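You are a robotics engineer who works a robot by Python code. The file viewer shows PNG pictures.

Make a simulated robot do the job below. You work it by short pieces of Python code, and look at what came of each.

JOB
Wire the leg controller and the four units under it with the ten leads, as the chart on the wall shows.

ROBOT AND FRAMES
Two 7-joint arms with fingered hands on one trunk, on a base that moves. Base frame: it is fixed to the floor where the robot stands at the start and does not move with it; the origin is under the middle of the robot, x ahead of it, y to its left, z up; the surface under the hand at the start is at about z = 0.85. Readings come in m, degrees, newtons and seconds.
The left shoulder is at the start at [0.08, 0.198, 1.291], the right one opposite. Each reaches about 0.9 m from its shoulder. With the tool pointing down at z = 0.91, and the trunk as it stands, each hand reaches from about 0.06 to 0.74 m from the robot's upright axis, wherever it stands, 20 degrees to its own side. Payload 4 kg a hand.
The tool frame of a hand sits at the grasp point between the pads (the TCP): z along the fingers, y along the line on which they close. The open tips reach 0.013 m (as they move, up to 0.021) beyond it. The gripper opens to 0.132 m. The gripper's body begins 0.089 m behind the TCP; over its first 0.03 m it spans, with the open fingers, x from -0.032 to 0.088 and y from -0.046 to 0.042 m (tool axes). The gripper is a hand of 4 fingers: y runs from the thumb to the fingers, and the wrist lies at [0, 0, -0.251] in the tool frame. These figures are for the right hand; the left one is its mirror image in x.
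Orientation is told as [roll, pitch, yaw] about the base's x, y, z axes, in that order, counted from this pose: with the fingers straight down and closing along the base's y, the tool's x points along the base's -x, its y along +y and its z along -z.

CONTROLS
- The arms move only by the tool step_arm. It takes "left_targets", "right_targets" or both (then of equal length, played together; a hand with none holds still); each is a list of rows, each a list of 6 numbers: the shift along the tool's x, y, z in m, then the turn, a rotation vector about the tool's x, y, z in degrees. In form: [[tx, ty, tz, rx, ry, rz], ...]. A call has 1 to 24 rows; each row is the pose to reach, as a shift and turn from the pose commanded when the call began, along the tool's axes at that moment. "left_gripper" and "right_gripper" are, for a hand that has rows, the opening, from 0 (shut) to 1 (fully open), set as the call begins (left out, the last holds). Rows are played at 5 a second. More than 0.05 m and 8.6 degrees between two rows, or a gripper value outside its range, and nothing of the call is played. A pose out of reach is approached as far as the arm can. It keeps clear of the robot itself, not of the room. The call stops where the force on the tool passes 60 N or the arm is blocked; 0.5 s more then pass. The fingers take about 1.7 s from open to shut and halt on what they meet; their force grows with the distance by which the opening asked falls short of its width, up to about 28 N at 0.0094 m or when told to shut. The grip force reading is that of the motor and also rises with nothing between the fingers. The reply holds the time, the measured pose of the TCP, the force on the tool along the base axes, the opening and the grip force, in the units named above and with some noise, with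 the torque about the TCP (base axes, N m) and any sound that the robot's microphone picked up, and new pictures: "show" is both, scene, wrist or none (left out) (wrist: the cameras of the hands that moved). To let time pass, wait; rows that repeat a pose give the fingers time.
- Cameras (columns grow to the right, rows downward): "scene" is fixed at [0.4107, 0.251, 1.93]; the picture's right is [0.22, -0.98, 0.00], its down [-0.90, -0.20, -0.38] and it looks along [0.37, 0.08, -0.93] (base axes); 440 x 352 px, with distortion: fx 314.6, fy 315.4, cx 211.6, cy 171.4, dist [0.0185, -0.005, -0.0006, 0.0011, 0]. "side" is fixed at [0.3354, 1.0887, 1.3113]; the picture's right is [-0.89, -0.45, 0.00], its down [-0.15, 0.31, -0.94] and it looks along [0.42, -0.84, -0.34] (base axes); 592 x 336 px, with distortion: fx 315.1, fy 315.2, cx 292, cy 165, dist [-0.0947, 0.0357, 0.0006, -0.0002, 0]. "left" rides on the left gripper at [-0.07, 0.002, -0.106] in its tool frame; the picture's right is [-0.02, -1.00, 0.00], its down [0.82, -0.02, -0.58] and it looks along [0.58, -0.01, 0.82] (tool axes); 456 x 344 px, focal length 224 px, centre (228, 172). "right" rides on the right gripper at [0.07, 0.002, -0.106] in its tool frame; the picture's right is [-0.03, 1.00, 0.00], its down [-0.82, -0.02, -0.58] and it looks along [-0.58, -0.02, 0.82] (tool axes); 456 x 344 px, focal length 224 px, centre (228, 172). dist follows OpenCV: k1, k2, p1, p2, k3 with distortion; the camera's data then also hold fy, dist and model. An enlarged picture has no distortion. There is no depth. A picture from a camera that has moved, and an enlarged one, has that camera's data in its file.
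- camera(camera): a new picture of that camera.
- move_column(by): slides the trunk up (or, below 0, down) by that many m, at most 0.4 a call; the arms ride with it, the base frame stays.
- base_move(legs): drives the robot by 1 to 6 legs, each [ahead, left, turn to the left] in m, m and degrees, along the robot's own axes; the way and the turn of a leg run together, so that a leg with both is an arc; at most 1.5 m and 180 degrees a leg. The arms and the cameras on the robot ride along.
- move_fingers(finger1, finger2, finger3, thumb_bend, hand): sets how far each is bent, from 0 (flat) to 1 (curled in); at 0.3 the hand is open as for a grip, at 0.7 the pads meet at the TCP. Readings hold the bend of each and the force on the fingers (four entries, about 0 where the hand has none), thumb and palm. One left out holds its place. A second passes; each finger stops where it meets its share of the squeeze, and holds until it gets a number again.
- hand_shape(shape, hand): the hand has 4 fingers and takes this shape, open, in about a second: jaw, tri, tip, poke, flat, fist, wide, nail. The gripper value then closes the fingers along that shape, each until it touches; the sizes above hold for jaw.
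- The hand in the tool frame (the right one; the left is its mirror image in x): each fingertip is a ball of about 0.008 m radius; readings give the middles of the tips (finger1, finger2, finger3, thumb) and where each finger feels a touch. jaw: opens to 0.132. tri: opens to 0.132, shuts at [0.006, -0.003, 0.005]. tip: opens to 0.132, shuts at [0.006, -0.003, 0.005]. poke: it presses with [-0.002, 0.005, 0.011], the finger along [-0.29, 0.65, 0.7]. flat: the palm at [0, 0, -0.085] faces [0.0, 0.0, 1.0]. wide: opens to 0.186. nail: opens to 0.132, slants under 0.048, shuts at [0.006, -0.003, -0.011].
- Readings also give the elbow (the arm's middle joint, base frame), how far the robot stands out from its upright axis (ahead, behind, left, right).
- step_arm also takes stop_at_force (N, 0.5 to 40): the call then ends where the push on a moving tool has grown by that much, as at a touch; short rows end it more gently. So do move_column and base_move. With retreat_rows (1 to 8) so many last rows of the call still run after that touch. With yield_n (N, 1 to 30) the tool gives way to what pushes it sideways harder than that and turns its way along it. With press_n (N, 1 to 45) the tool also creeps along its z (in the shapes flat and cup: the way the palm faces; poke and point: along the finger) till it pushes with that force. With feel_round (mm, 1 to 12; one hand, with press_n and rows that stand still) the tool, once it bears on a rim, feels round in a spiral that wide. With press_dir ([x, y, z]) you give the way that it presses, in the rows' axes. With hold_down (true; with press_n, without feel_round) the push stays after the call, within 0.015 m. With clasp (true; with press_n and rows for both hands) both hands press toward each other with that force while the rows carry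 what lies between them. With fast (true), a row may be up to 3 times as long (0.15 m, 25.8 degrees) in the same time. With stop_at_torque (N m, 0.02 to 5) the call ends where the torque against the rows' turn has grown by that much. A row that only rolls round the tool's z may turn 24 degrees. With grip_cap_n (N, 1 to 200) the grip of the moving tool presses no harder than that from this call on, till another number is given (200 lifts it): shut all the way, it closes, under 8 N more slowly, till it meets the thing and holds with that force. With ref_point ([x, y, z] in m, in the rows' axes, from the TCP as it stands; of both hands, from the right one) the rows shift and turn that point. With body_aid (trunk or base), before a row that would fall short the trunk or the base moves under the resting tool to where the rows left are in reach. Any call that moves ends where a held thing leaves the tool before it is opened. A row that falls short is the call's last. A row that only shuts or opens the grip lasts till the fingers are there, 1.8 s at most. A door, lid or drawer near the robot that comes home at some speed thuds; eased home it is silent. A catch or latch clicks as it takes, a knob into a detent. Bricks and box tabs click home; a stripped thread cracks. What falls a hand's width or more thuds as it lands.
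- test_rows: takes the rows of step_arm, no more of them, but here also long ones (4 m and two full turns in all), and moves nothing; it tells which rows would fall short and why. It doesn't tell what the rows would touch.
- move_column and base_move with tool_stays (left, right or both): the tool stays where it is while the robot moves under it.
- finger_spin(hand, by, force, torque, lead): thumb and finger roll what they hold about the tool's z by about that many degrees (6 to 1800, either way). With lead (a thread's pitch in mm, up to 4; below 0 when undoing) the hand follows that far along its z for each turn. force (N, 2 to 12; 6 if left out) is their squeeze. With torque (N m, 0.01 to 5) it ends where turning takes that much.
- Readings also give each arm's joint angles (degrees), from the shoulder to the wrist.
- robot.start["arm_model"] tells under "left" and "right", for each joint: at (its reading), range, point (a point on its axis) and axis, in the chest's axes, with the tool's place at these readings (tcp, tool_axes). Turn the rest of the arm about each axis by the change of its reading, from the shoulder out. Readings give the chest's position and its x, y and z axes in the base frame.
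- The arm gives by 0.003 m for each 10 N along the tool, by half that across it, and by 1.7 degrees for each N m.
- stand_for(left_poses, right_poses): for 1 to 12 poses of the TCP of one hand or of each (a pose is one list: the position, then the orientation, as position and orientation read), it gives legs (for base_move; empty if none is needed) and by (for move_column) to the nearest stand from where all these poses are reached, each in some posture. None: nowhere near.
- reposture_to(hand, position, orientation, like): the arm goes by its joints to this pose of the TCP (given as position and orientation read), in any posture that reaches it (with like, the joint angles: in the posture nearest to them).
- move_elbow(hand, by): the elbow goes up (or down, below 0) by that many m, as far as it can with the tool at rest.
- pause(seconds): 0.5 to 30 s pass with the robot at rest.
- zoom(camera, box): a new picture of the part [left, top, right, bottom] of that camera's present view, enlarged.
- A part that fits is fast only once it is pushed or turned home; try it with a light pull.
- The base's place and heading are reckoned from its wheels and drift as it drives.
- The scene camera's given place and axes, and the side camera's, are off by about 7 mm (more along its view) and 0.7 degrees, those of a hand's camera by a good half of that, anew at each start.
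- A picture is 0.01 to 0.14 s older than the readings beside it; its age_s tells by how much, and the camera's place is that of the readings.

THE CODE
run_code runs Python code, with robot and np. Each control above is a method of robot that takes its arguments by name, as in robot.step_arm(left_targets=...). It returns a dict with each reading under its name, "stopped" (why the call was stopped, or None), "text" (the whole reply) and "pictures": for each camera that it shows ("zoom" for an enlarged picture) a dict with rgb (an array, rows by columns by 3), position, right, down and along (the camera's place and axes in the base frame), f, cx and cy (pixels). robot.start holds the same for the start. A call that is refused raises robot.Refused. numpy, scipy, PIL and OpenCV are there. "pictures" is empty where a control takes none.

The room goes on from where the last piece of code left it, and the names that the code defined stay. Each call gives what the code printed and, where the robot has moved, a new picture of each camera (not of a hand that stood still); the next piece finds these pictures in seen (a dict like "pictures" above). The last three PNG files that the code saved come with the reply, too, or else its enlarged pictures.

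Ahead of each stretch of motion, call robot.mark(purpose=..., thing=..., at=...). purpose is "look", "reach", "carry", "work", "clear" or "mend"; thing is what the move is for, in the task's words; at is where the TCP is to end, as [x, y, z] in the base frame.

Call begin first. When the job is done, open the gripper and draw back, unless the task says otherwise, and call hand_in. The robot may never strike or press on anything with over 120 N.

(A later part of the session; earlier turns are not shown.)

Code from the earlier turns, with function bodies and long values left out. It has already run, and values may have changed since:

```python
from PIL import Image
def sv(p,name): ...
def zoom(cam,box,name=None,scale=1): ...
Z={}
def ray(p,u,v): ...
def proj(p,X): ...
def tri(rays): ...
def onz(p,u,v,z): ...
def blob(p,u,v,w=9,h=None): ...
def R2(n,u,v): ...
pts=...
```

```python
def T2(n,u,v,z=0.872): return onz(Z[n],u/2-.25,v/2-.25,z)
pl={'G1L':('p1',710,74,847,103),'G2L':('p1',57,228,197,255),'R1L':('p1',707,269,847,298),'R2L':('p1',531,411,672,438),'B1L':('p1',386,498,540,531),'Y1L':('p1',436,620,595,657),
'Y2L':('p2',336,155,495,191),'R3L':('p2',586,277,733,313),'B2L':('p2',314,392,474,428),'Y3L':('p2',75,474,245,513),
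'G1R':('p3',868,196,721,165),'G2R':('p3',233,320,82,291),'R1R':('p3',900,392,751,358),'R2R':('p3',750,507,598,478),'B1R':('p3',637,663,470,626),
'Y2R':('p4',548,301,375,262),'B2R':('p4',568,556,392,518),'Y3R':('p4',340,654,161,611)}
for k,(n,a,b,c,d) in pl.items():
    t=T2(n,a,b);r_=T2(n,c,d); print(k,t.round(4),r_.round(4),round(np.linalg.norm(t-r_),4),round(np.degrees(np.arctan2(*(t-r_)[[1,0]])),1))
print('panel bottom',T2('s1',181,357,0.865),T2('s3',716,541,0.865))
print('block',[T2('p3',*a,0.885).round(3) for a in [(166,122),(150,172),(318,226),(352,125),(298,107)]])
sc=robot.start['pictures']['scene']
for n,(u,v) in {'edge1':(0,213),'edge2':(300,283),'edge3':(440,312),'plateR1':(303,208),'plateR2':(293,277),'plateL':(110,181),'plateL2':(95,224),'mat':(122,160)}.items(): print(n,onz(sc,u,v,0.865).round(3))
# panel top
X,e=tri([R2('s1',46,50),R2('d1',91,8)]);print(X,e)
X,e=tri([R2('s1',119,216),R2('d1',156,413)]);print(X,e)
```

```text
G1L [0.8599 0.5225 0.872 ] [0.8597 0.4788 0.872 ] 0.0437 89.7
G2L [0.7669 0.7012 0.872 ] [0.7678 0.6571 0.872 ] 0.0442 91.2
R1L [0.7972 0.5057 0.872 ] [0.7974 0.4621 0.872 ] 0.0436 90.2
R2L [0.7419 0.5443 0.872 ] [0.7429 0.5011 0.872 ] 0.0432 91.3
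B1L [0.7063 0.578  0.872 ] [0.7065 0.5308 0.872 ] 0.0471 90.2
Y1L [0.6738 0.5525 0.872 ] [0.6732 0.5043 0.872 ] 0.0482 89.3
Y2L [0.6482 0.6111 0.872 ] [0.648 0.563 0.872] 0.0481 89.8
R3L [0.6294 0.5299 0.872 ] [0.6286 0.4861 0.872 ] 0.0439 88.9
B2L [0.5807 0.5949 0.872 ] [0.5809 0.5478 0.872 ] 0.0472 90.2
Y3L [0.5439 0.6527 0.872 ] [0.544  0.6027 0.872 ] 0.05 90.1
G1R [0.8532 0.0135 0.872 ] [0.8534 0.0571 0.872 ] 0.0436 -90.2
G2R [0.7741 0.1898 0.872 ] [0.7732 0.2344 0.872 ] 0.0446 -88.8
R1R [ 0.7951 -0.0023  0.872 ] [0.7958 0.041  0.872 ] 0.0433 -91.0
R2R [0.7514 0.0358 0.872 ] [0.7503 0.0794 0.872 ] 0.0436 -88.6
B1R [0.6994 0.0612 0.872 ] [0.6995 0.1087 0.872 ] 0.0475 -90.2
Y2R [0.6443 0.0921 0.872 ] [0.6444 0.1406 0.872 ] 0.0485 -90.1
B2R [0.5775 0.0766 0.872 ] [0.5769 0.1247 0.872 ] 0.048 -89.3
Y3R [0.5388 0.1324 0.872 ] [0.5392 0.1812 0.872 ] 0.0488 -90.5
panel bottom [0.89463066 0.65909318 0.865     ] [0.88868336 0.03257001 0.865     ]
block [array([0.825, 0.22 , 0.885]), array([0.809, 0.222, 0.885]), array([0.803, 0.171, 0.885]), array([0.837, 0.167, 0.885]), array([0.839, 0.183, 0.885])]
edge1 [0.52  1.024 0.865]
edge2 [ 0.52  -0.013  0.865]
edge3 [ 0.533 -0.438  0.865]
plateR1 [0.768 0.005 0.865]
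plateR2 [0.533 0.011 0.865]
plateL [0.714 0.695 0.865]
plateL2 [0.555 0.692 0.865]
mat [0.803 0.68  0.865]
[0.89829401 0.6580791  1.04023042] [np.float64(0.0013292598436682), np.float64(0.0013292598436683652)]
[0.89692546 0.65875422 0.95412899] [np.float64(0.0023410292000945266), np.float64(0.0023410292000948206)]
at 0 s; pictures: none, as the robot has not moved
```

```python
lc=robot.start['pictures']['left']
for n,(u,v,z) in {'basefl':(275,105,0.05),'basefl2':(262,140,0.05),'basef':(320,100,0.05),'basetop':(272,195,0.25),'cab':(150,185,0.1),'cab2':(165,280,0.3)}.items(): print(n,onz(lc,u,v,z).round(3))
zoom('side',[330,100,592,336],'a.png',1.5)
zoom('scene',[0,150,440,352],'b.png',2)
from scipy.spatial.transform import Rotation as Rot
from scipy.optimize import least_squares
R0=np.diag([-1.,1.,-1.])
def ori2R(o): return Rot.from_euler('xyz',o,degrees=True).as_matrix()@R0
def R2ori(R): return Rot.from_matrix(R@R0.T).as_euler('xyz',degrees=True)
AM=robot.start['arm_model']
def fk(h,q,chain=False):
    m=AM[h]; R=np.eye(3); t=np.zeros(3); P=[]
    for i in range(7):
        a=np.array(m['axis'][i]);a/=np.linalg.norm(a);p=np.array(m['point'][i])
        P.append(R@p+t)
        Ri=Rot.from_rotvec(a*np.radians(q[i]-m['at'][i])).as_matrix()
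        t=t+R@(p-Ri@p); R=R@Ri
    X=R@np.array(m['tcp'])+t; Rt=R@np.array(m['tool_axes']).T
    return (X,Rt,P) if chain else (X,Rt)
print(fk('left',AM['left']['at']))
print(robot.start['text'])
```

```text
basefl [0.2   0.192 0.05 ]
basefl2 [0.016 0.233 0.05 ]
basef [ 0.229 -0.014  0.05 ]
basetop [-0.185  0.185  0.25 ]
cab [-0.258  0.844  0.1  ]
cab2 [-0.897  0.801  0.3  ]
(array([ 0.4714,  0.4183, -0.3004]), array([[-1.0e+00,  7.0e-04,  5.7e-03],
       [ 7.0e-04,  1.0e+00,  3.2e-03],
       [-5.7e-03,  3.2e-03, -1.0e+00]]))
clock: 0.0
left_position: [0.4782, 0.4207, 0.9849]
left_orientation: [0.0, 0.0, 0.0]
left_contact_force: [-0.2, -0.5, 0.0]
left_ft_torque: [-0.01, 0.0, 0.02]
left_opening: 0.1319
left_finger_force: 0.1
left_shape: jaw
left_bend: [0.3, 0.3, 0.3, 0.3]
left_finger forces: [0.0, 0.0, 0.0, 0.0, 0.1, 0.1]
left_fingertips: [[-0.0184, 0.0735, 0.0051], [0.0183, 0.0733, 0.0045], [0.0182, -0.0744, 0.0045], [-0.0187, -0.0736, 0.0053]]
left_joint angles: [29.4, -4.4, 93.8, 22.8, 58.9, -146.5, 119.5]
left_elbow: [0.216, 0.2763, 1.1557]
right_position: [0.6148, -0.0039, 0.9866]
right_orientation: [-0.1, 0.2, 0.0]
right_contact_force: [-0.5, 0.3, 1.3]
right_ft_torque: [0.0, 0.0, 0.0]
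right_opening: 0.1319
right_finger_force: 0.0
right_shape: jaw
right_bend: [0.3, 0.3, 0.3, 0.3]
right_finger forces: [0.0, 0.0, 0.1, 0.0, 0.0, 0.0]
right_fingertips: [[0.0175, 0.0742, 0.0049], [-0.0178, 0.0743, 0.005], [-0.0172, -0.0743, 0.0049], [0.0188, -0.0741, 0.0044]]
right_joint angles: [-19.9, 42.0, 22.8, 53.4, 105.4, 164.3, 35.4]
right_elbow: [0.3434, -0.1001, 1.1262]
trunk travel left (down, up): [-0.7, 0.14]
robot x, y, heading: [0.0014, -0.0021, 0.1]
stands out: [0.676, 0.275, 0.504, 0.283]
chest position: [0.0034, 0.0006, 1.2899]
chest axes: [[1.0, 0.0, -0.0029], [0.0, 1.0, -0.0012], [0.0029, 0.0012, 1.0]]
at 0 s; pictures: a.png, b.png
```

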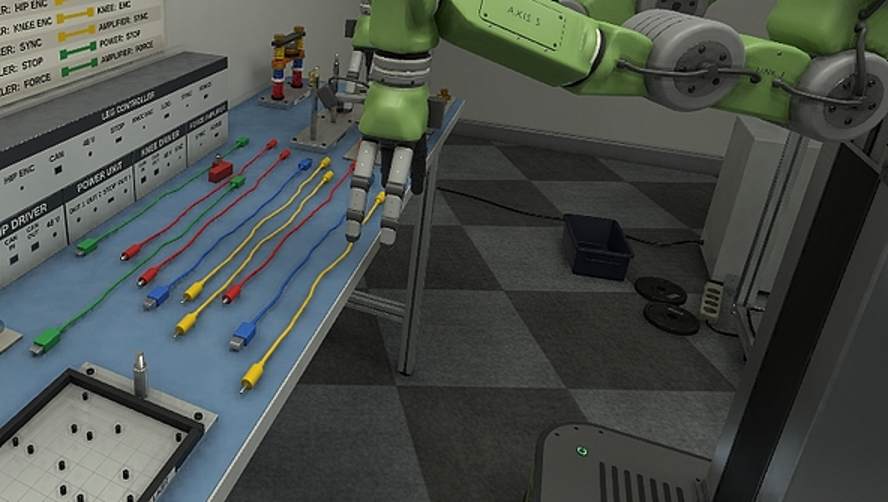

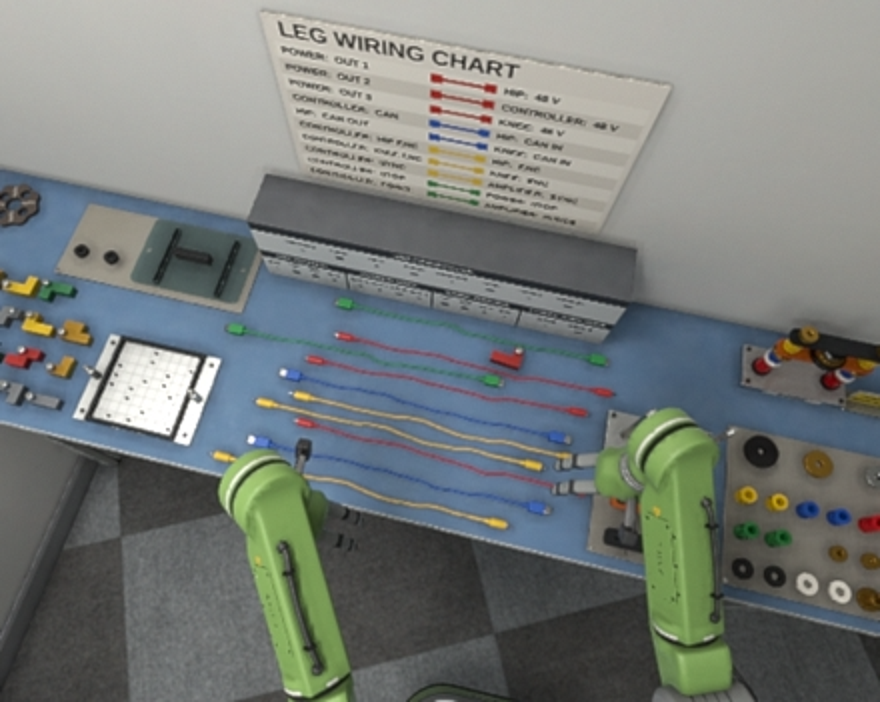

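```python
robot.mark(purpose='reach',thing='first lead',at=[0.478,0.421,0.985])
r=robot.hand_shape(shape='tip',hand='left')
print(r['text'])
zoom('side',[320,130,420,230],'a.png',2)
p=robot.camera(camera='left')['pictures']['left']; Image.fromarray(p['rgb']).resize((912,688),Image.BICUBIC).save('b.png')
```

```text
clock: 0.9
left_position: [0.4786, 0.4205, 0.9848]
left_orientation: [0.0, 0.1, 0.0]
left_contact_force: [-0.1, 0.4, -0.8]
left_ft_torque: [0.02, -0.01, -0.02]
left_opening: 0.1319
left_finger_force: 0.1
left_shape: tip
left_bend: [0.3, 0.3, 0.3, 0.3]
left_finger forces: [0.0, 0.1, 0.0, 0.0, 0.1, 0.1]
left_fingertips: [[-0.0184, 0.0735, 0.0051], [0.0183, 0.0733, 0.0045], [0.0182, -0.0744, 0.0045], [-0.0187, -0.0736, 0.0053]]
left_joint angles: [29.3, -4.2, 93.7, 22.6, 59.0, -146.5, 119.6]
left_elbow: [0.2164, 0.2741, 1.1589]
right_position: [0.6147, -0.004, 0.9865]
right_orientation: [-0.2, 0.2, 0.0]
right_contact_force: [0.6, -0.5, 0.9]
right_ft_torque: [0.0, 0.01, 0.01]
right_opening: 0.1319
right_finger_force: 0.0
right_shape: jaw
right_bend: [0.3, 0.3, 0.3, 0.3]
right_finger forces: [0.1, 0.0, 0.0, 0.0, 0.0, 0.0]
right_fingertips: [[0.0175, 0.0742, 0.0049], [-0.0178, 0.0743, 0.005], [-0.0172, -0.0743, 0.0049], [0.0188, -0.0741, 0.0044]]
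right_joint angles: [-19.9, 42.0, 22.9, 53.3, 105.4, 164.3, 35.3]
right_elbow: [0.3434, -0.1001, 1.1262]
trunk travel left (down, up): [-0.7, 0.14]
robot x, y, heading: [0.0014, -0.0021, 0.1]
stands out: [0.676, 0.275, 0.504, 0.283]
chest position: [0.0034, 0.0007, 1.2899]
chest axes: [[1.0, 0.0, -0.0028], [0.0, 1.0, -0.0012], [0.0028, 0.0012, 1.0]]
at 1 s; pictures: scene, side, a.png, b.png
```

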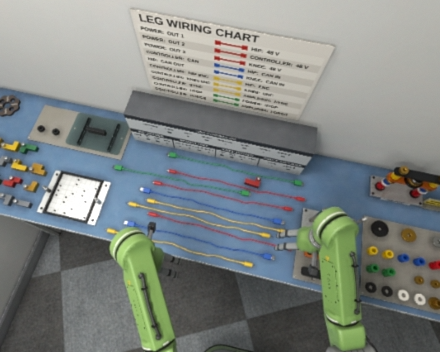

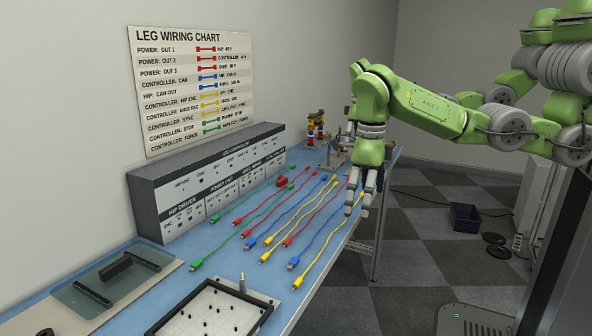

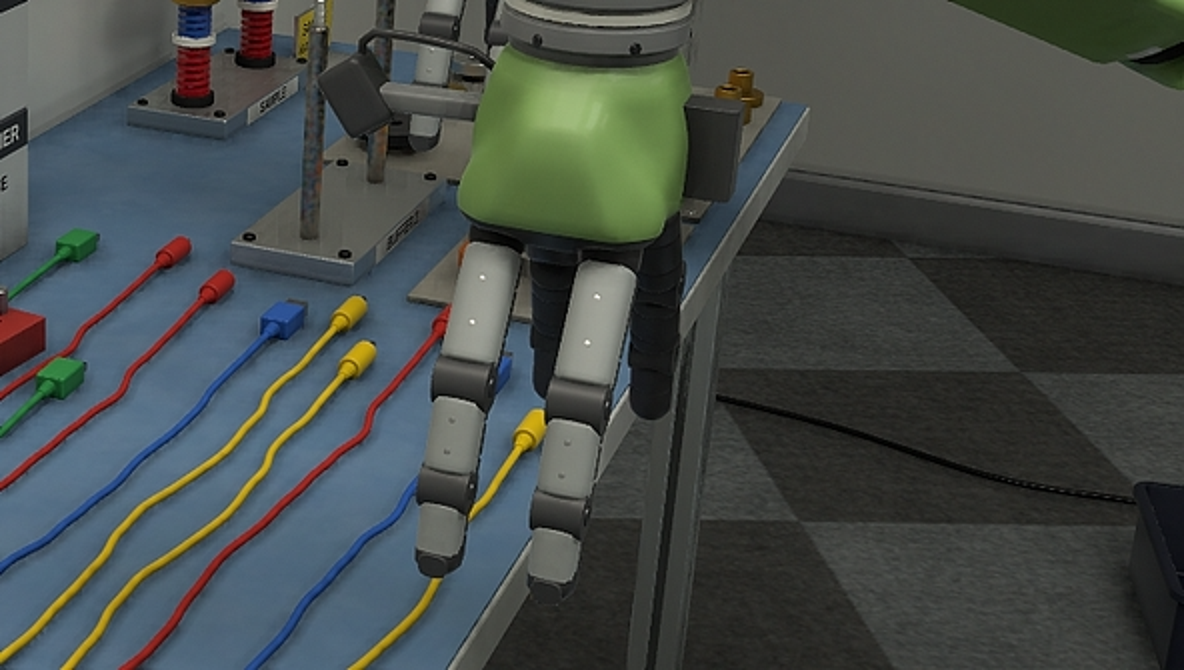

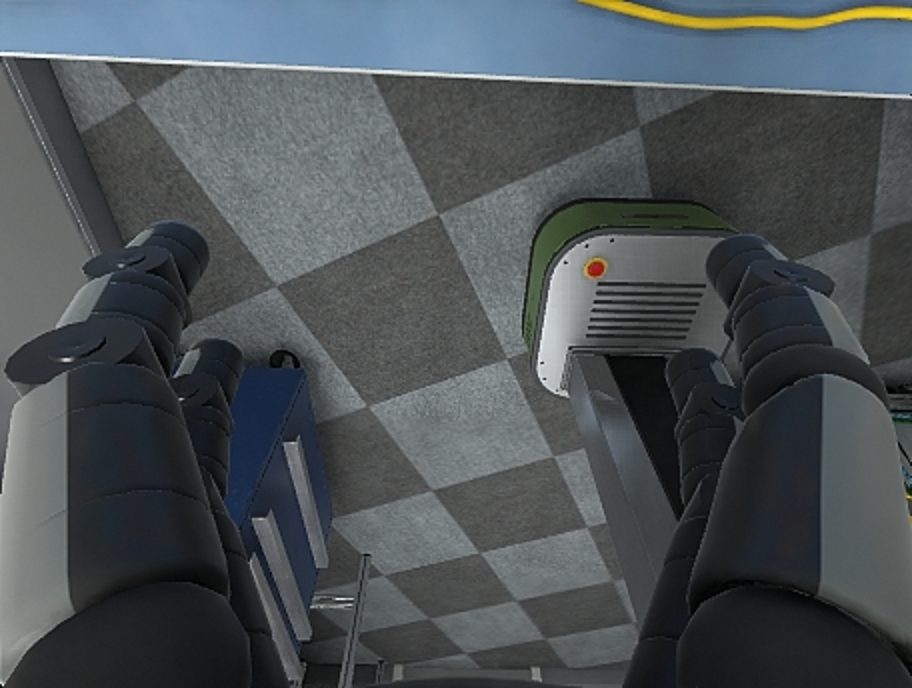

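```python
def handR(yaw,tilt,roll=0):
    # left hand: camera on the front/upper side; fingers point toward heading 'yaw', 'tilt' from the vertical
    return Rot.from_euler('z',yaw,degrees=True).as_matrix()@Rot.from_euler('x',roll,degrees=True).as_matrix()@Rot.from_euler('y',-tilt,degrees=True).as_matrix()@R0
LIM={h:np.array(AM[h]['range']) for h in ('left','right')}
def ik(h,X,R,q0,w=1e-4):
    q0=np.array(q0,float)
    def f(q):
        x,r=fk(h,q)
        return np.r_[(x-X),0.2*Rot.from_matrix(r@R.T).as_rotvec(),w*np.radians(q-q0)*10]
    lo,hi=LIM[h][:,0]+3,LIM[h][:,1]-3
    s=least_squares(f,np.clip(q0,lo+.01,hi-.01),bounds=(lo,hi),max_nfev=60,x_scale=50)
    return s.x,np.linalg.norm(s.fun[:6])
print(handR(0,50).round(2))
import time
t=time.time()
for chest in [(0.2,0.14,1.29),(0.2,0.14,1.19)]:
  print(chest)
  ch=np.array(chest)
  q0=AM['left']['at']
  qm,e=ik('left',np.array([0.8,0.35,0.95])-ch,handR(0,50),q0); print('mid',qm.round(),round(e,4))
  for n,X,yaw in [('sockL',(0.88,0.638,0.897),0),('sockR',(0.88,0.082,0.897),0),('upL',(0.88,0.574,0.984),0),('upR',(0.88,0.119,0.984),0),('G1L',(0.86,0.5,0.872),90),('G2L',(0.767,0.68,0.872),90),('Y3L',(0.544,0.63,0.872),90),('G1R',(0.853,0.035,0.872),-90),('Y3R',(0.54,0.155,0.872),-90)]:
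    q=qm
    for s in np.linspace(0.25,1,4):
        q,e=ik('left',np.array([0.8,0.35,0.95])*(1-s)+s*np.array(X)-ch,handR(yaw*s,50),q)
    print(n,q.round(),round(e,4))
print(time.time()-t)
```

```text
[[-0.64  0.    0.77]
 [ 0.    1.    0.  ]
 [-0.77  0.   -0.64]]
(0.2, 0.14, 1.29)
mid [  2. -36.  74.  72.  21. -70. 107.] 0.0
sockL [ 36.  14.  43.  37.  51. -65.  62.] 0.0
sockR [-32.   6.  50.  41. -12. -65. 147.] 0.0
upL [ 30.   3.  61.  45.  47. -77.  80.] 0.0
upR [-28.  -0.  64.  46.  -2. -76. 141.] 0.0
G1L [  5.  33. -12.  85.  -8. -94. 169.] 0.1177
G2L [ 22.  30. -12.  88. -10. -92. 169.] 0.0547
Y3L [ 28.  -5. -12. 131.  -7. -99. 169.] 0.033
G1R [-11.  53.   6.  20.  77. -88.  23.] 0.0001
Y3R [   2.  -51.   69.   78.   90. -118.   43.] 0.0
(0.2, 0.14, 1.19)
mid [  2. -32.  81.  77.  28. -90. 115.] 0.0
sockL [ 36.  14.  53.  42.  52. -80.  76.] 0.0
sockR [-32.   6.  59.  46.  -3. -80. 145.] 0.0
upL [ 30.   8.  67.  46.  50. -92.  91.] 0.0
upR [-28.   5.  69.  48.   6. -92. 141.] 0.0
G1L [   2.   37.  -12.   93.  -10. -108.  169.] 0.1103
G2L [  20.   35.  -12.   97.   -8. -107.  169.] 0.0474
Y3L [  25.    1.  -10.  141.   -1. -120.  169.] 0.0291
G1R [ -11.   41.   29.   26.   81. -103.   43.] 0.0
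Y3R [   2.  -56.   81.   86.  101. -133.   64.] 0.0
5.496260166168213
at 1 s; pictures: none, as the robot has not moved
```

```python
def _rod(a,th):
    K=np.array([[0,-a[2],a[1]],[a[2],0,-a[0]],[-a[1],a[0],0]]); return np.eye(3)+np.sin(th)*K+(1-np.cos(th))*K@K
_M={h:dict(a=[np.array(a)/np.linalg.norm(a) for a in AM[h]['axis']],p=[np.array(p) for p in AM[h]['point']],at=np.array(AM[h]['at']),tcp=np.array(AM[h]['tcp']),T=Rot.from_matrix(np.array(AM[h]['tool_axes']).T).as_matrix()) for h in ('left','right')}
def fkj(h,q):
    m=_M[h];R=np.eye(3);t=np.zeros(3);P=[];A=[]
    for i in range(7):
        p=m['p'][i];P.append(R@p+t);A.append(R@m['a'][i])
        Ri=_rod(m['a'][i],np.radians(q[i]-m['at'][i]));t=t+R@(p-Ri@p);R=R@Ri
    X=R@m['tcp']+t;P=np.array(P);A=np.array(A)
    return X,R@m['T'],np.vstack([np.cross(A,X-P).T,0.2*A.T]),P
def ik(h,X,R,q0,nolim=False):
    q=np.array(q0,float);lo,hi=LIM[h][:,0]+2,LIM[h][:,1]-2
    if nolim: lo=lo.copy();hi=hi.copy();lo[[4,6]]=-999;hi[[4,6]]=999
    mid=(LIM[h].mean(1));
    for it in range(60):
        x,r,J,_=fkj(h,q);e=np.r_[X-x,0.2*Rot.from_matrix(R@r.T).as_rotvec()]
        if np.linalg.norm(e)<1e-5: break
        W=np.ones(7)
        for _ in range(2):
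            Jw=J*W; dq=W*(Jw.T@np.linalg.solve(Jw@Jw.T+1e-4*np.eye(6),e))
            bad=((q>=hi-1e-6)&(dq>0))|((q<=lo+1e-6)&(dq<0))
            if not bad.any():break
            W[bad]=0
        dq=np.degrees(dq);dq*=min(1,15/np.abs(dq).max());q=np.clip(q+dq,lo,hi)
    return q,np.linalg.norm(e)
RZ180=np.diag([-1.,-1,1])
tests=[('sockL',(0.88,0.638,0.897),0),('sockR',(0.88,0.082,0.897),0),('upL',(0.88,0.574,0.984),0),('upR',(0.88,0.119,0.984),0),('G1L',(0.86,0.5,0.872),90),('G2L',(0.767,0.68,0.872),90),('Y3L',(0.544,0.63,0.872),90),('G1R',(0.853,0.035,0.872),-90),('Y3R',(0.54,0.155,0.872),-90)]
def study(h,ch,tilt,flip,q0):
    ch=np.array(ch);F=RZ180 if flip else np.eye(3)
    qm,e=ik(h,np.array([0.8,0.35,0.95])-ch,handR(0,tilt)@F,q0,True); print('==',h,ch,tilt,flip,'mid',qm.round(),round(e,4))
    for n,X,yaw in tests:
        q=qm
        for s in np.linspace(0.1,1,10):
            q,e=ik(h,np.array([0.8,0.35,0.95])*(1-s)+s*np.array(X)-ch,handR(yaw*s,tilt)@F,q,True)
        print('  ',n,q.round(),round(e,4))
study('left',(0.22,0.14,1.25),50,False,[0,-30,70,70,20,-70,107])
study('left',(0.22,0.14,1.25),50,False,[0,-30,70,70,160,70,-107])
study('left',(0.22,0.14,1.25),50,False,[0,-30,70,70,-160,70,-107])
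study('left',(0.22,0.14,1.25),35,True,[0,-30,70,70,20,-70,-70])
```

```text
== left [0.22 0.14 1.25] 50 False mid [  3. -40.  77.  79.  24. -78. 110.] 0.0
   sockL [ 38.   8.  53.  40.  52. -73.  68.] 0.0
   sockR [-33.  -0.  59.  45.  -8. -72. 147.] 0.0
   upL [ 31.  -1.  68.  47.  49. -84.  84.] 0.0
   upR [-29.  -4.  70.  49.   1. -84. 142.] 0.0
   G1L [  -3.   33.   37.   17.  -14. -110.  220.] 0.0
   G2L [ 18.   8.  54.  35. -18. -97. 193.] 0.0
   Y3L [ 22. -51.  72.  82. -16. -98. 186.] 0.0
   G1R [-11.  34.  33.  21.  79. -96.  35.] 0.0
   Y3R [   3.  -59.   75.   84.   93. -122.   49.] 0.0
== left [0.22 0.14 1.25] 50 False mid [   3.  -40.   77.   79.  160.   78. -115.] 0.0
   sockL [  38.    8.   54.   39.  192.   73. -153.] 0.0
   sockR [-33.  -0.  58.  46. 132.  72. -73.] 0.0
   upL [  31.   -1.   69.   47.  181.   84. -144.] 0.0
   upR [-29.  -4.  70.  50. 133.  84. -86.] 0.0
   G1L [ -3.  33.  35.  20.  94. 111. -32.] 0.0
   G2L [ 18.   8.  52.  37. 103.  97. -47.] 0.0
   Y3L [ 22. -50.  70.  83. 104.  99. -55.] 0.0
   G1R [ -11.   34.   35.   18.  201.   95. -204.] 0.0
   Y3R [   3.  -60.   76.   84.  189.  122. -216.] 0.0
== left [0.22 0.14 1.25] 50 False mid [   3.  -42.   80.   77. -199.   77. -114.] 0.0
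   sockL [  38.    7.   56.   37. -168.   72. -153.] 0.0
   sockR [ -33.   -1.   60.   43. -228.   72.  -72.] 0.0
   upL [  31.   -2.   71.   44. -179.   83. -144.] 0.0
   upR [ -29.   -5.   72.   47. -227.   83.  -86.] 0.0
   G1L [  -3.   33.   36.   18. -265.  110.  -32.] 0.0
   G2L [  18.    7.   54.   35. -257.   97.  -46.] 0.0
   Y3L [  22.  -52.   73.   81. -256.   98.  -54.] 0.0
   G1R [ -11.   34.   36.   16. -159.   95. -204.] 0.0
   Y3R [   3.  -62.   79.   82. -171.  121. -216.] 0.0
== left [0.22 0.14 1.25] 35 True mid [   2.  -29.   84.   64.   33. -102.  -60.] 0.0
   sockL [  35.   20.   51.   31.   45.  -87. -100.] 0.0
   sockR [-30.  11.  59.  33.   8. -87. -34.] 0.0
   upL [  28.   12.   67.   35.   47. -101.  -84.] 0.0
   upR [ -26.    9.   71.   35.   16. -101.  -35.] 0.0
   G1L [   2.   31.   47.   14.    0. -110.   33.] 0.0
   G2L [  23.   11.   60.   28.   -0. -102.    8.] 0.0
   Y3L [  31.  -52.   84.   75.    4. -106.   -2.] 0.0
   G1R [ -16.   37.   35.   20.   65. -100. -135.] 0.0
   Y3R [  -9.  -61.   81.   87.   78. -123. -121.] 0.0
at 1 s; pictures: none, as the robot has not moved
```

```python
from scipy.spatial.transform import Slerp
ST={'r':r}
CMD={}
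def pose(h,r=None):
    r=r or ST['r']; return np.array(r[h+'_position']),ori2R(r[h+'_orientation'])
CMD['left']=(np.array([0.4784,0.4206,0.9849]),ori2R([0,0,0])); CMD['right']=(np.array([0.6148,-0.0039,0.9866]),ori2R([-0.1,0.1,0]))
def torows(h,poses):
    X0,Rr=CMD[h]
    return [list(map(float,np.r_[Rr.T@(X-X0),Rot.from_matrix(Rr.T@R).as_rotvec(degrees=True)])) for X,R in poses]
def lin(a,b,n,ease=True):
    s=np.arange(1,n+1)/n
    if ease: s=0.5*s+0.5*(s*s*(3-2*s))
    sl=Slerp([0,1],Rot.from_matrix([a[1],b[1]]))
    return [(a[0]*(1-t)+b[0]*t,sl(min(t,1)).as_matrix()) for t in s]
tgt=(np.array([0.31,-0.33,1.05]),ori2R([0,0,-30]))
P=lin(CMD['right'],(np.array([0.55,-0.03,1.03]),ori2R([0,0,-3])),2,False)+lin((np.array([0.55,-0.03,1.03]),ori2R([0,0,-3])),tgt,10,False)
print(robot.test_rows(right_targets=torows('right',P))['text'])
```

```text
right hand would fall short: row 4, 5, 6, 7, 8, 9, 10, 11, 12 (row 4: joint 3, 6 at its end (1 is at the shoulder); short by 0.019 m and 1.0 degrees; no clear posture reaches the last pose from here; it does with the base -0.141 m ahead and 0.141 to the left; it does with the tool turned by [-29.0, -8.0, 0.0] degrees about the base axes; with body_aid the robot looks for a place from which the rows are in reach)
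right fingertips at the last pose, as now bent (base frame): [[0.33, -0.258, 1.045], [0.361, -0.276, 1.045], [0.287, -0.404, 1.044], [0.256, -0.386, 1.044]]
at 1 s; pictures: scene, side
```

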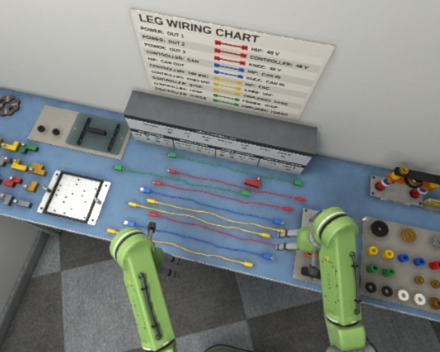

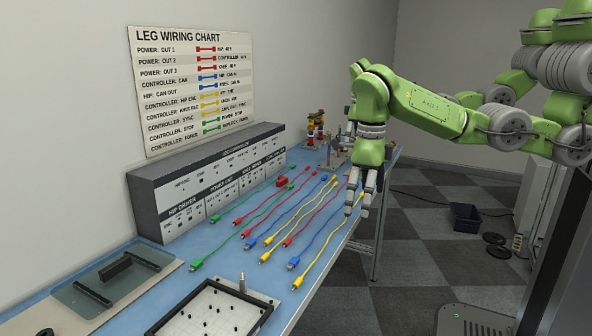

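```python
tgt=(np.array([0.38,-0.44,1.07]),handR(-40,35))
mid=(np.array([0.565,-0.06,1.035]),handR(-6,12))
P=lin(CMD['right'],mid,3,False)+lin(mid,tgt,10,False)
t=robot.test_rows(right_targets=torows('right',P))['text'];print(t)
if 'fall short' not in t.split('\n')[0] or 'no row' in t:
    robot.mark(purpose='clear',thing='right hand out of the way',at=list(tgt[0]))
    r=robot.step_arm(right_targets=torows('right',P),left_targets=[[0]*6]*len(P),left_gripper=0.25); ST['r']=r; CMD['right']=tgt
    print(r['text'])
    zoom('side',[320,130,420,230],'a.png',2)
    p=robot.camera(camera='left')['pictures']['left']; Image.fromarray(p['rgb']).resize((912,688),Image.BICUBIC).save('b.png')
```

```text
every row is in reach
right fingertips at the last pose, as now bent (base frame): [[0.417, -0.377, 1.055], [0.439, -0.396, 1.076], [0.344, -0.509, 1.076], [0.322, -0.49, 1.055]]
clock: 4.7
left_position: [0.476, 0.4203, 0.9885]
left_orientation: [0.0, 0.1, 0.0]
left_contact_force: [0.0, -0.6, -0.4]
left_ft_torque: [0.04, -0.02, 0.02]
left_opening: 0.0327
left_finger_force: 0.1
left_shape: tip
left_bend: [0.6, 0.6, 0.6, 0.6]
left_finger forces: [0.0, 0.0, 0.1, 0.1, 0.0, 0.0]
left_fingertips: [[-0.018, 0.0244, 0.0047], [0.0179, 0.0252, 0.0044], [0.0182, -0.025, 0.0047], [-0.0172, -0.0255, 0.0049]]
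left_joint angles: [29.4, -4.3, 93.9, 22.5, 59.0, -146.6, 119.6]
left_elbow: [0.2164, 0.2741, 1.1589]
right_position: [0.3762, -0.4446, 1.0678]
right_orientation: [0.3, -35.1, -40.1]
right_contact_force: [-0.2, -0.2, 0.5]
right_ft_torque: [0.01, -0.02, 0.01]
right_opening: 0.1319
right_finger_force: 0.1
right_shape: jaw
right_bend: [0.3, 0.3, 0.3, 0.3]
right_finger forces: [0.0, 0.1, 0.1, 0.0, 0.0, 0.0]
right_fingertips: [[0.0175, 0.0742, 0.0049], [-0.0178, 0.0743, 0.005], [-0.0172, -0.0743, 0.0049], [0.0188, -0.0741, 0.0044]]
right_joint angles: [40.2, -27.0, 64.5, 112.3, 116.3, 152.7, 26.0]
right_elbow: [0.1236, -0.2328, 1.0325]
left joints allow a turn about the tool's z of: [300.0, -50.0]
right joints allow a turn about the tool's z of: [150.0, -10.0]
trunk travel left (down, up): [-0.7, 0.14]
robot x, y, heading: [0.0014, -0.0021, 0.1]
stands out: [0.57, 0.275, 0.482, 0.526]
chest position: [0.0023, 0.0007, 1.291]
chest axes: [[1.0, 0.0, -0.0015], [0.0, 1.0, -0.0003], [0.0015, 0.0003, 1.0]]
at 5 s; pictures: scene, right, left, side, a.png, b.png
```

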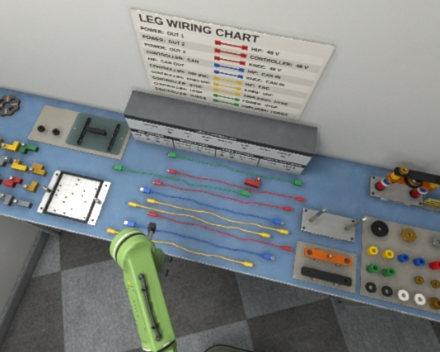

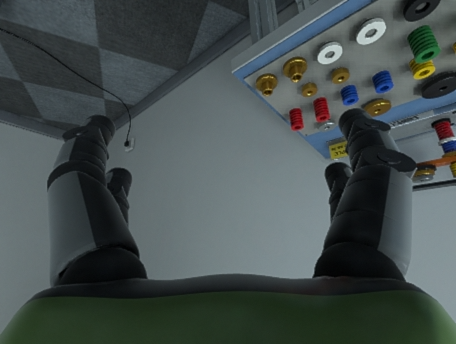

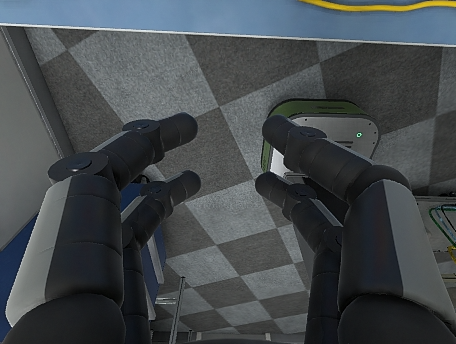

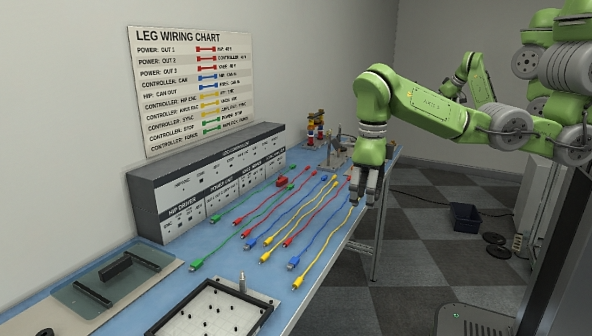

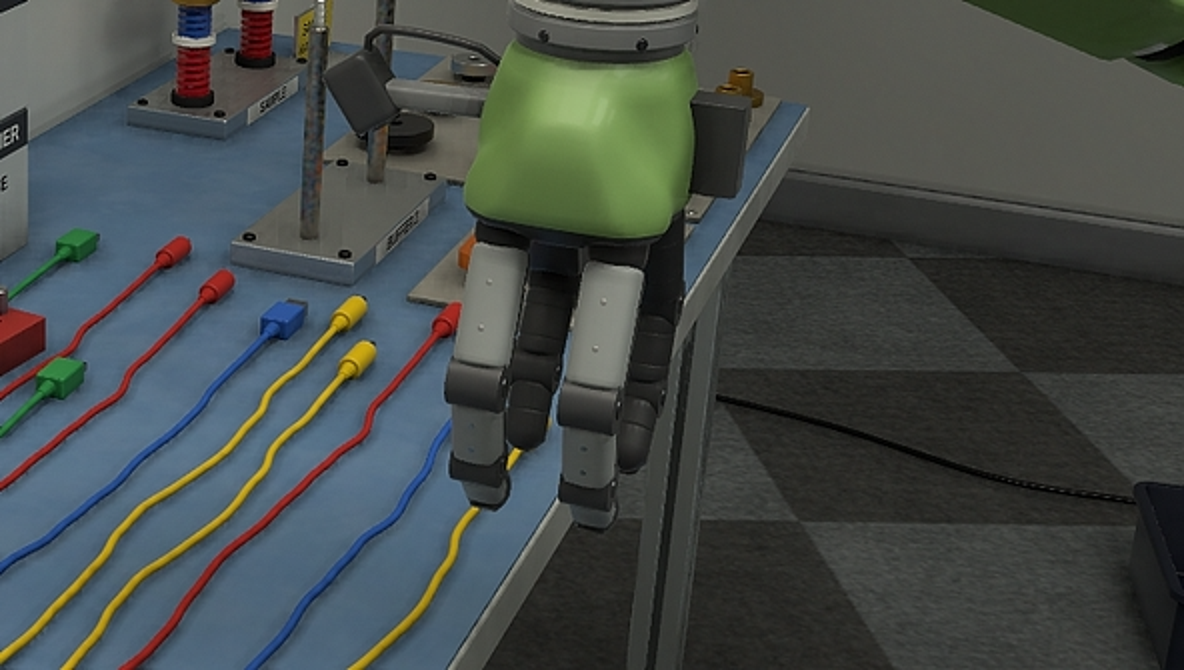

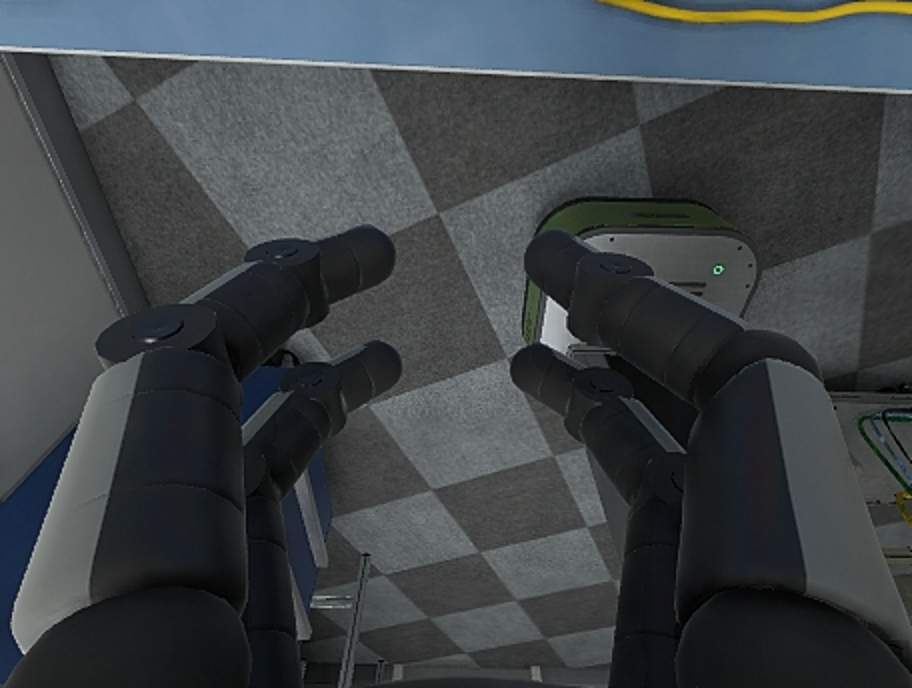

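```python
def toolcam(p,h='left',r=None):
    X,R=pose(h,r); q=dict(p); q['position']=R.T@(p['position']-X)
    for k in ('right','down','along'): q[k]=R.T@p[k]
    return q
pc=toolcam(p); print({k:v for k,v in pc.items() if k!='rgb'})
def onx(p,u,v,x):
    o,d=ray(p,u,v); return o+d*(x-o[0])/d[0]
for n,(u,v,x) in {'tip1':(366,256,-0.018),'DIP1':(281,250,-0.0275),'PIP1':(155,327,-0.029),'tipT':(553,259,-0.018),'DIPT':(620,266,-0.0275),'tip2':(375,367,0.018),'DIP2':(313,378,0.0085),'tip3':(537,368,0.018),'DIP3':(603,385,0.0085),'PIP3':(680,478,0.007),
  'oTip1':(175,250,-0.018),'oDIP1':(128,260,-0.0275),'oPIP1':(78,347,-0.029)}.items():
    print(n,onx(pc,u/2-.25,v/2-.25,x).round(4))
zoom('left',[40,100,220,240],'a.png',2)
zoom('side',[340,160,400,215],'b.png',2)
zoom('scene',[135,215,208,290],'c.png',2)
```

```text
{'position': array([-0.06961646,  0.0006    , -0.10522166]), 'right': array([-2.49997874e-02, -9.99700000e-01, -1.43633057e-04]), 'down': array([ 0.81710651, -0.0204    , -0.57597476]), 'along': array([ 0.57587423, -0.0145    ,  0.81740633]), 'f': 223.8, 'cx': 228.0, 'cy': 172.0, 'age_s': 0.024}
tip1 [-0.018   0.0242  0.0094]
DIP1 [-0.0275  0.0395 -0.0095]
PIP1 [-0.029   0.0484 -0.0444]
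tipT [-0.018  -0.0276  0.0103]
DIPT [-0.0275 -0.0368 -0.0139]
tip2 [0.018  0.0241 0.0059]
DIP2 [ 0.0085  0.0375 -0.0114]
tip3 [ 0.018  -0.0273  0.0071]
DIP3 [ 0.0085 -0.0412 -0.0121]
PIP3 [ 0.007  -0.0487 -0.0439]
oTip1 [-0.018   0.0768  0.0104]
oDIP1 [-0.0275  0.0698 -0.0166]
oPIP1 [-0.029   0.0567 -0.0502]
at 5 s; pictures: a.png, b.png, c.png
```

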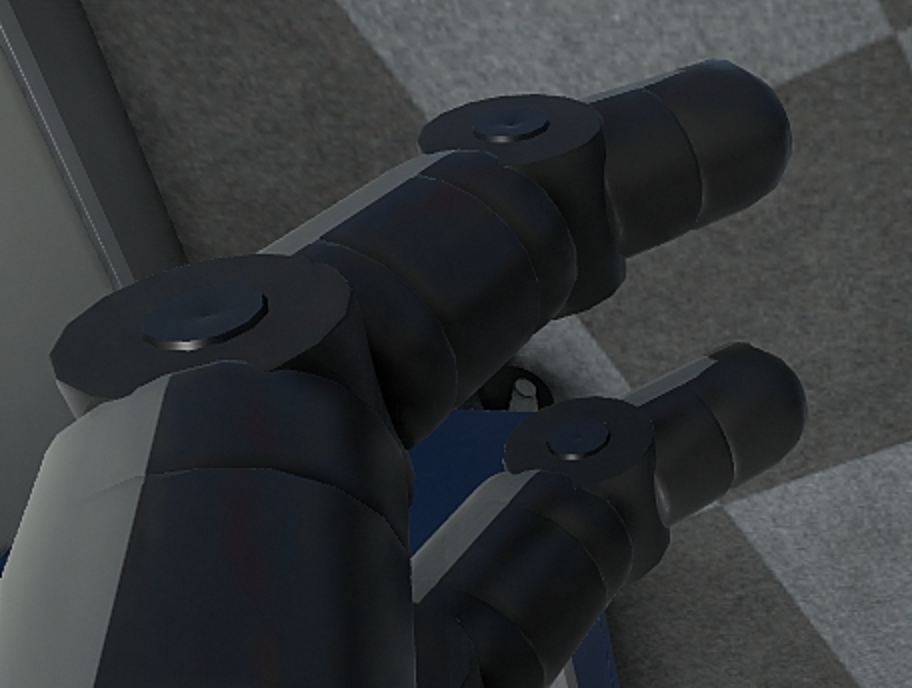

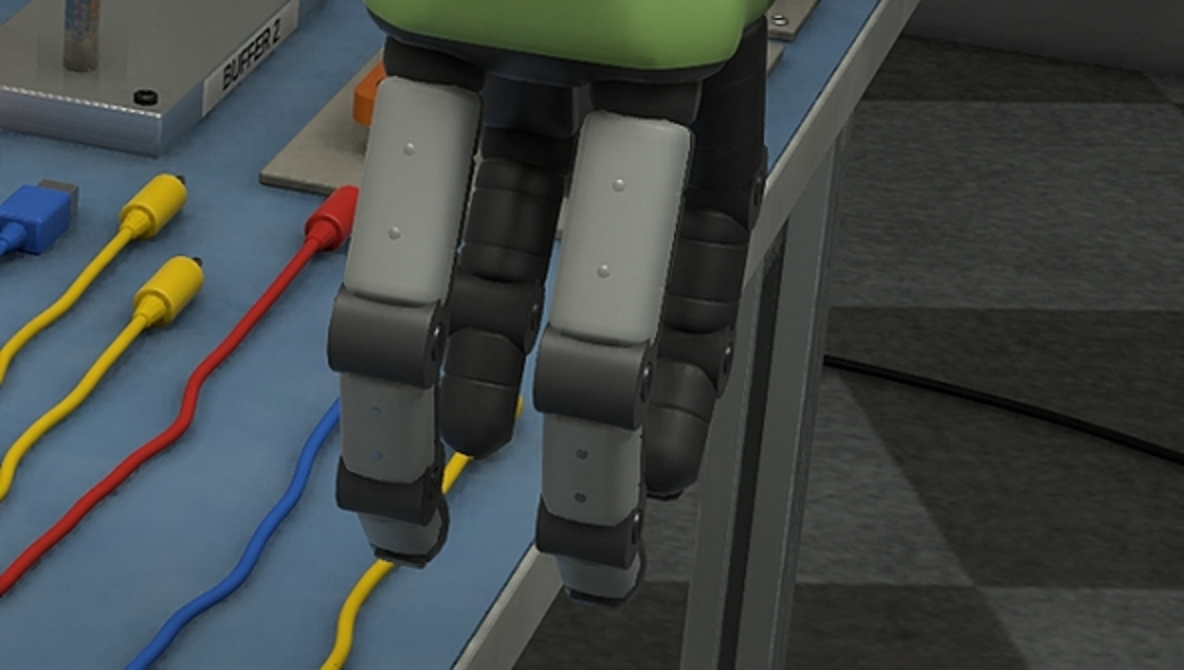

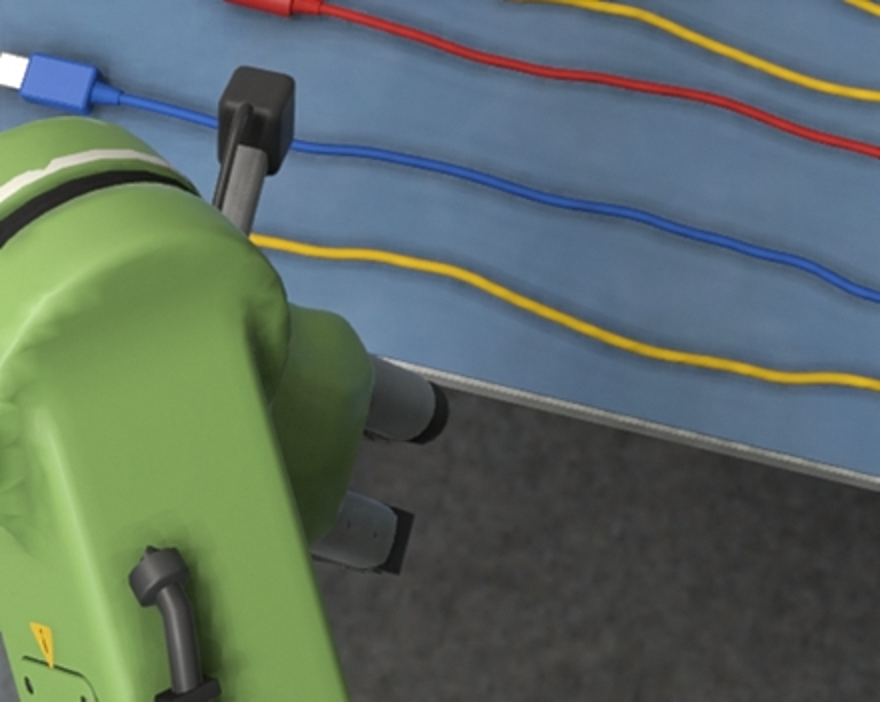

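```python
zs=zoom('side',[335,105,415,215],'a.png',2.5)
print(zs['rgb'].shape,zs['f'])
from PIL import ImageDraw
X,R=pose('left')
im=Image.fromarray(zs['rgb']).resize((1480,837),Image.BICUBIC); d=ImageDraw.Draw(im)
def dot(d,p,P,s,c='red',r=3):
    u,v=(proj(p,P)+0.5)*s-0.5; d.ellipse([u-r,v-r,u+r,v+r],outline=c)
for t in ST['r']['left_fingertips']: dot(d,zs,X+R@np.array(t),2.5)
for x in (-0.032,0.032):
  for y in (-0.046,0.042):
    for z in (-0.089,-0.119,-0.138): dot(d,zs,X+R@np.array([x,y,z]),2.5,'yellow')
dot(d,zs,X+R@np.array([-0.07,0.002,-0.106]),2.5,'cyan')
for z in (-0.138,-0.181,-0.251): dot(d,zs,X+R@np.array([0,0,z]),2.5,'blue')
im.save('a.png')
```

```text
(335, 592, 3) 942.9
at 5 s; pictures: a.png
```

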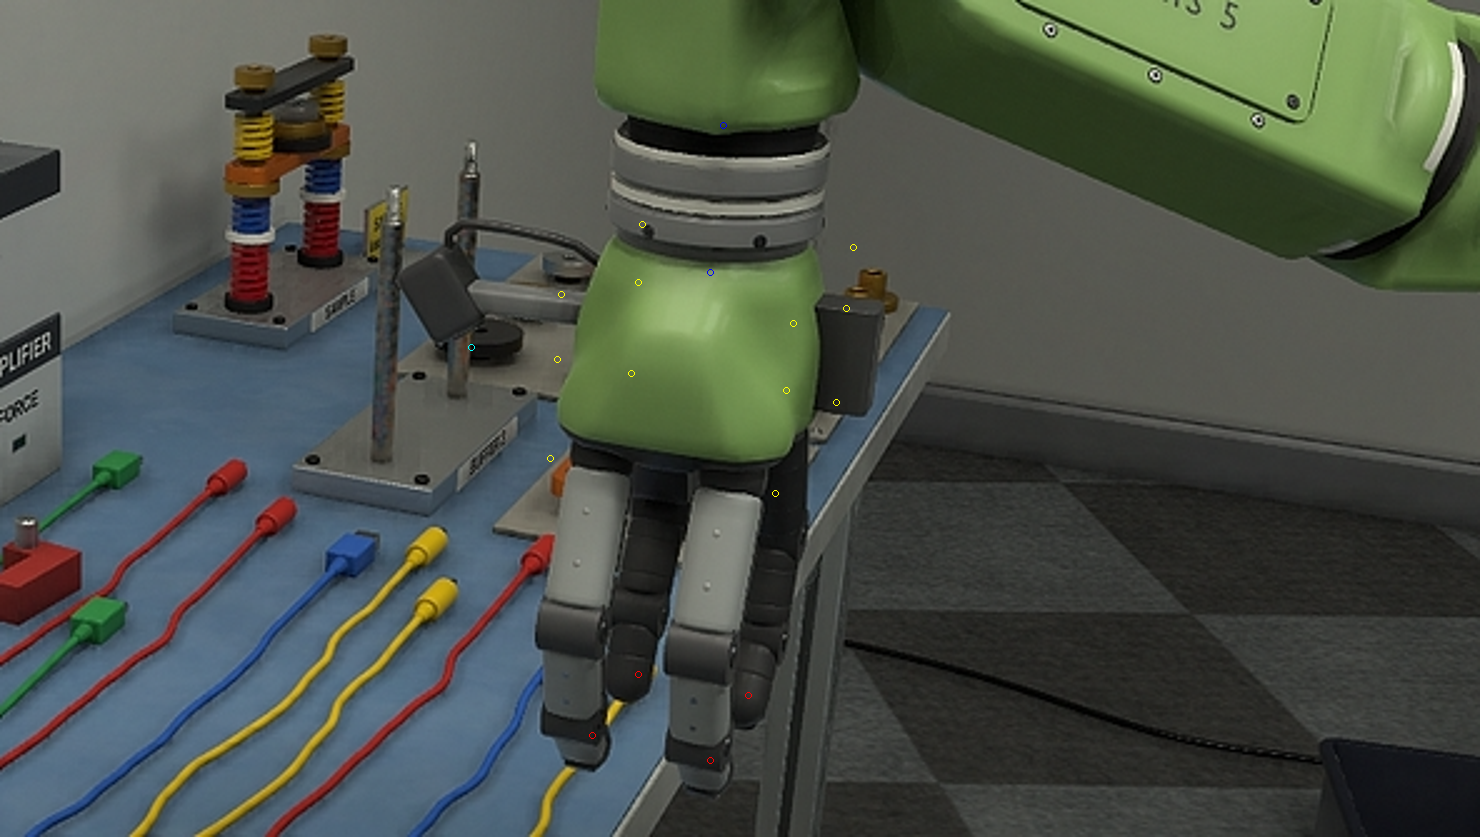

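```python
X,R=pose('right')
print(proj(seen['side'],X),proj(seen['side'],X-0.12*R[:,2]),proj(seen['scene'],X-0.12*R[:,2]))
zoom('side',[410,35,510,135],'a.png',2)
Image.fromarray(robot.start['pictures']['scene']['rgb'][195:300,270:375]).resize((840,840),Image.BICUBIC).save('b.png')
zoom('scene',[105,205,190,290],'c.png',2)
```

```text
[436.64255974 109.69478717] [452.62236272  89.44292964] [529.42883312 428.57084704]
at 5 s; pictures: a.png, b.png, c.png
```

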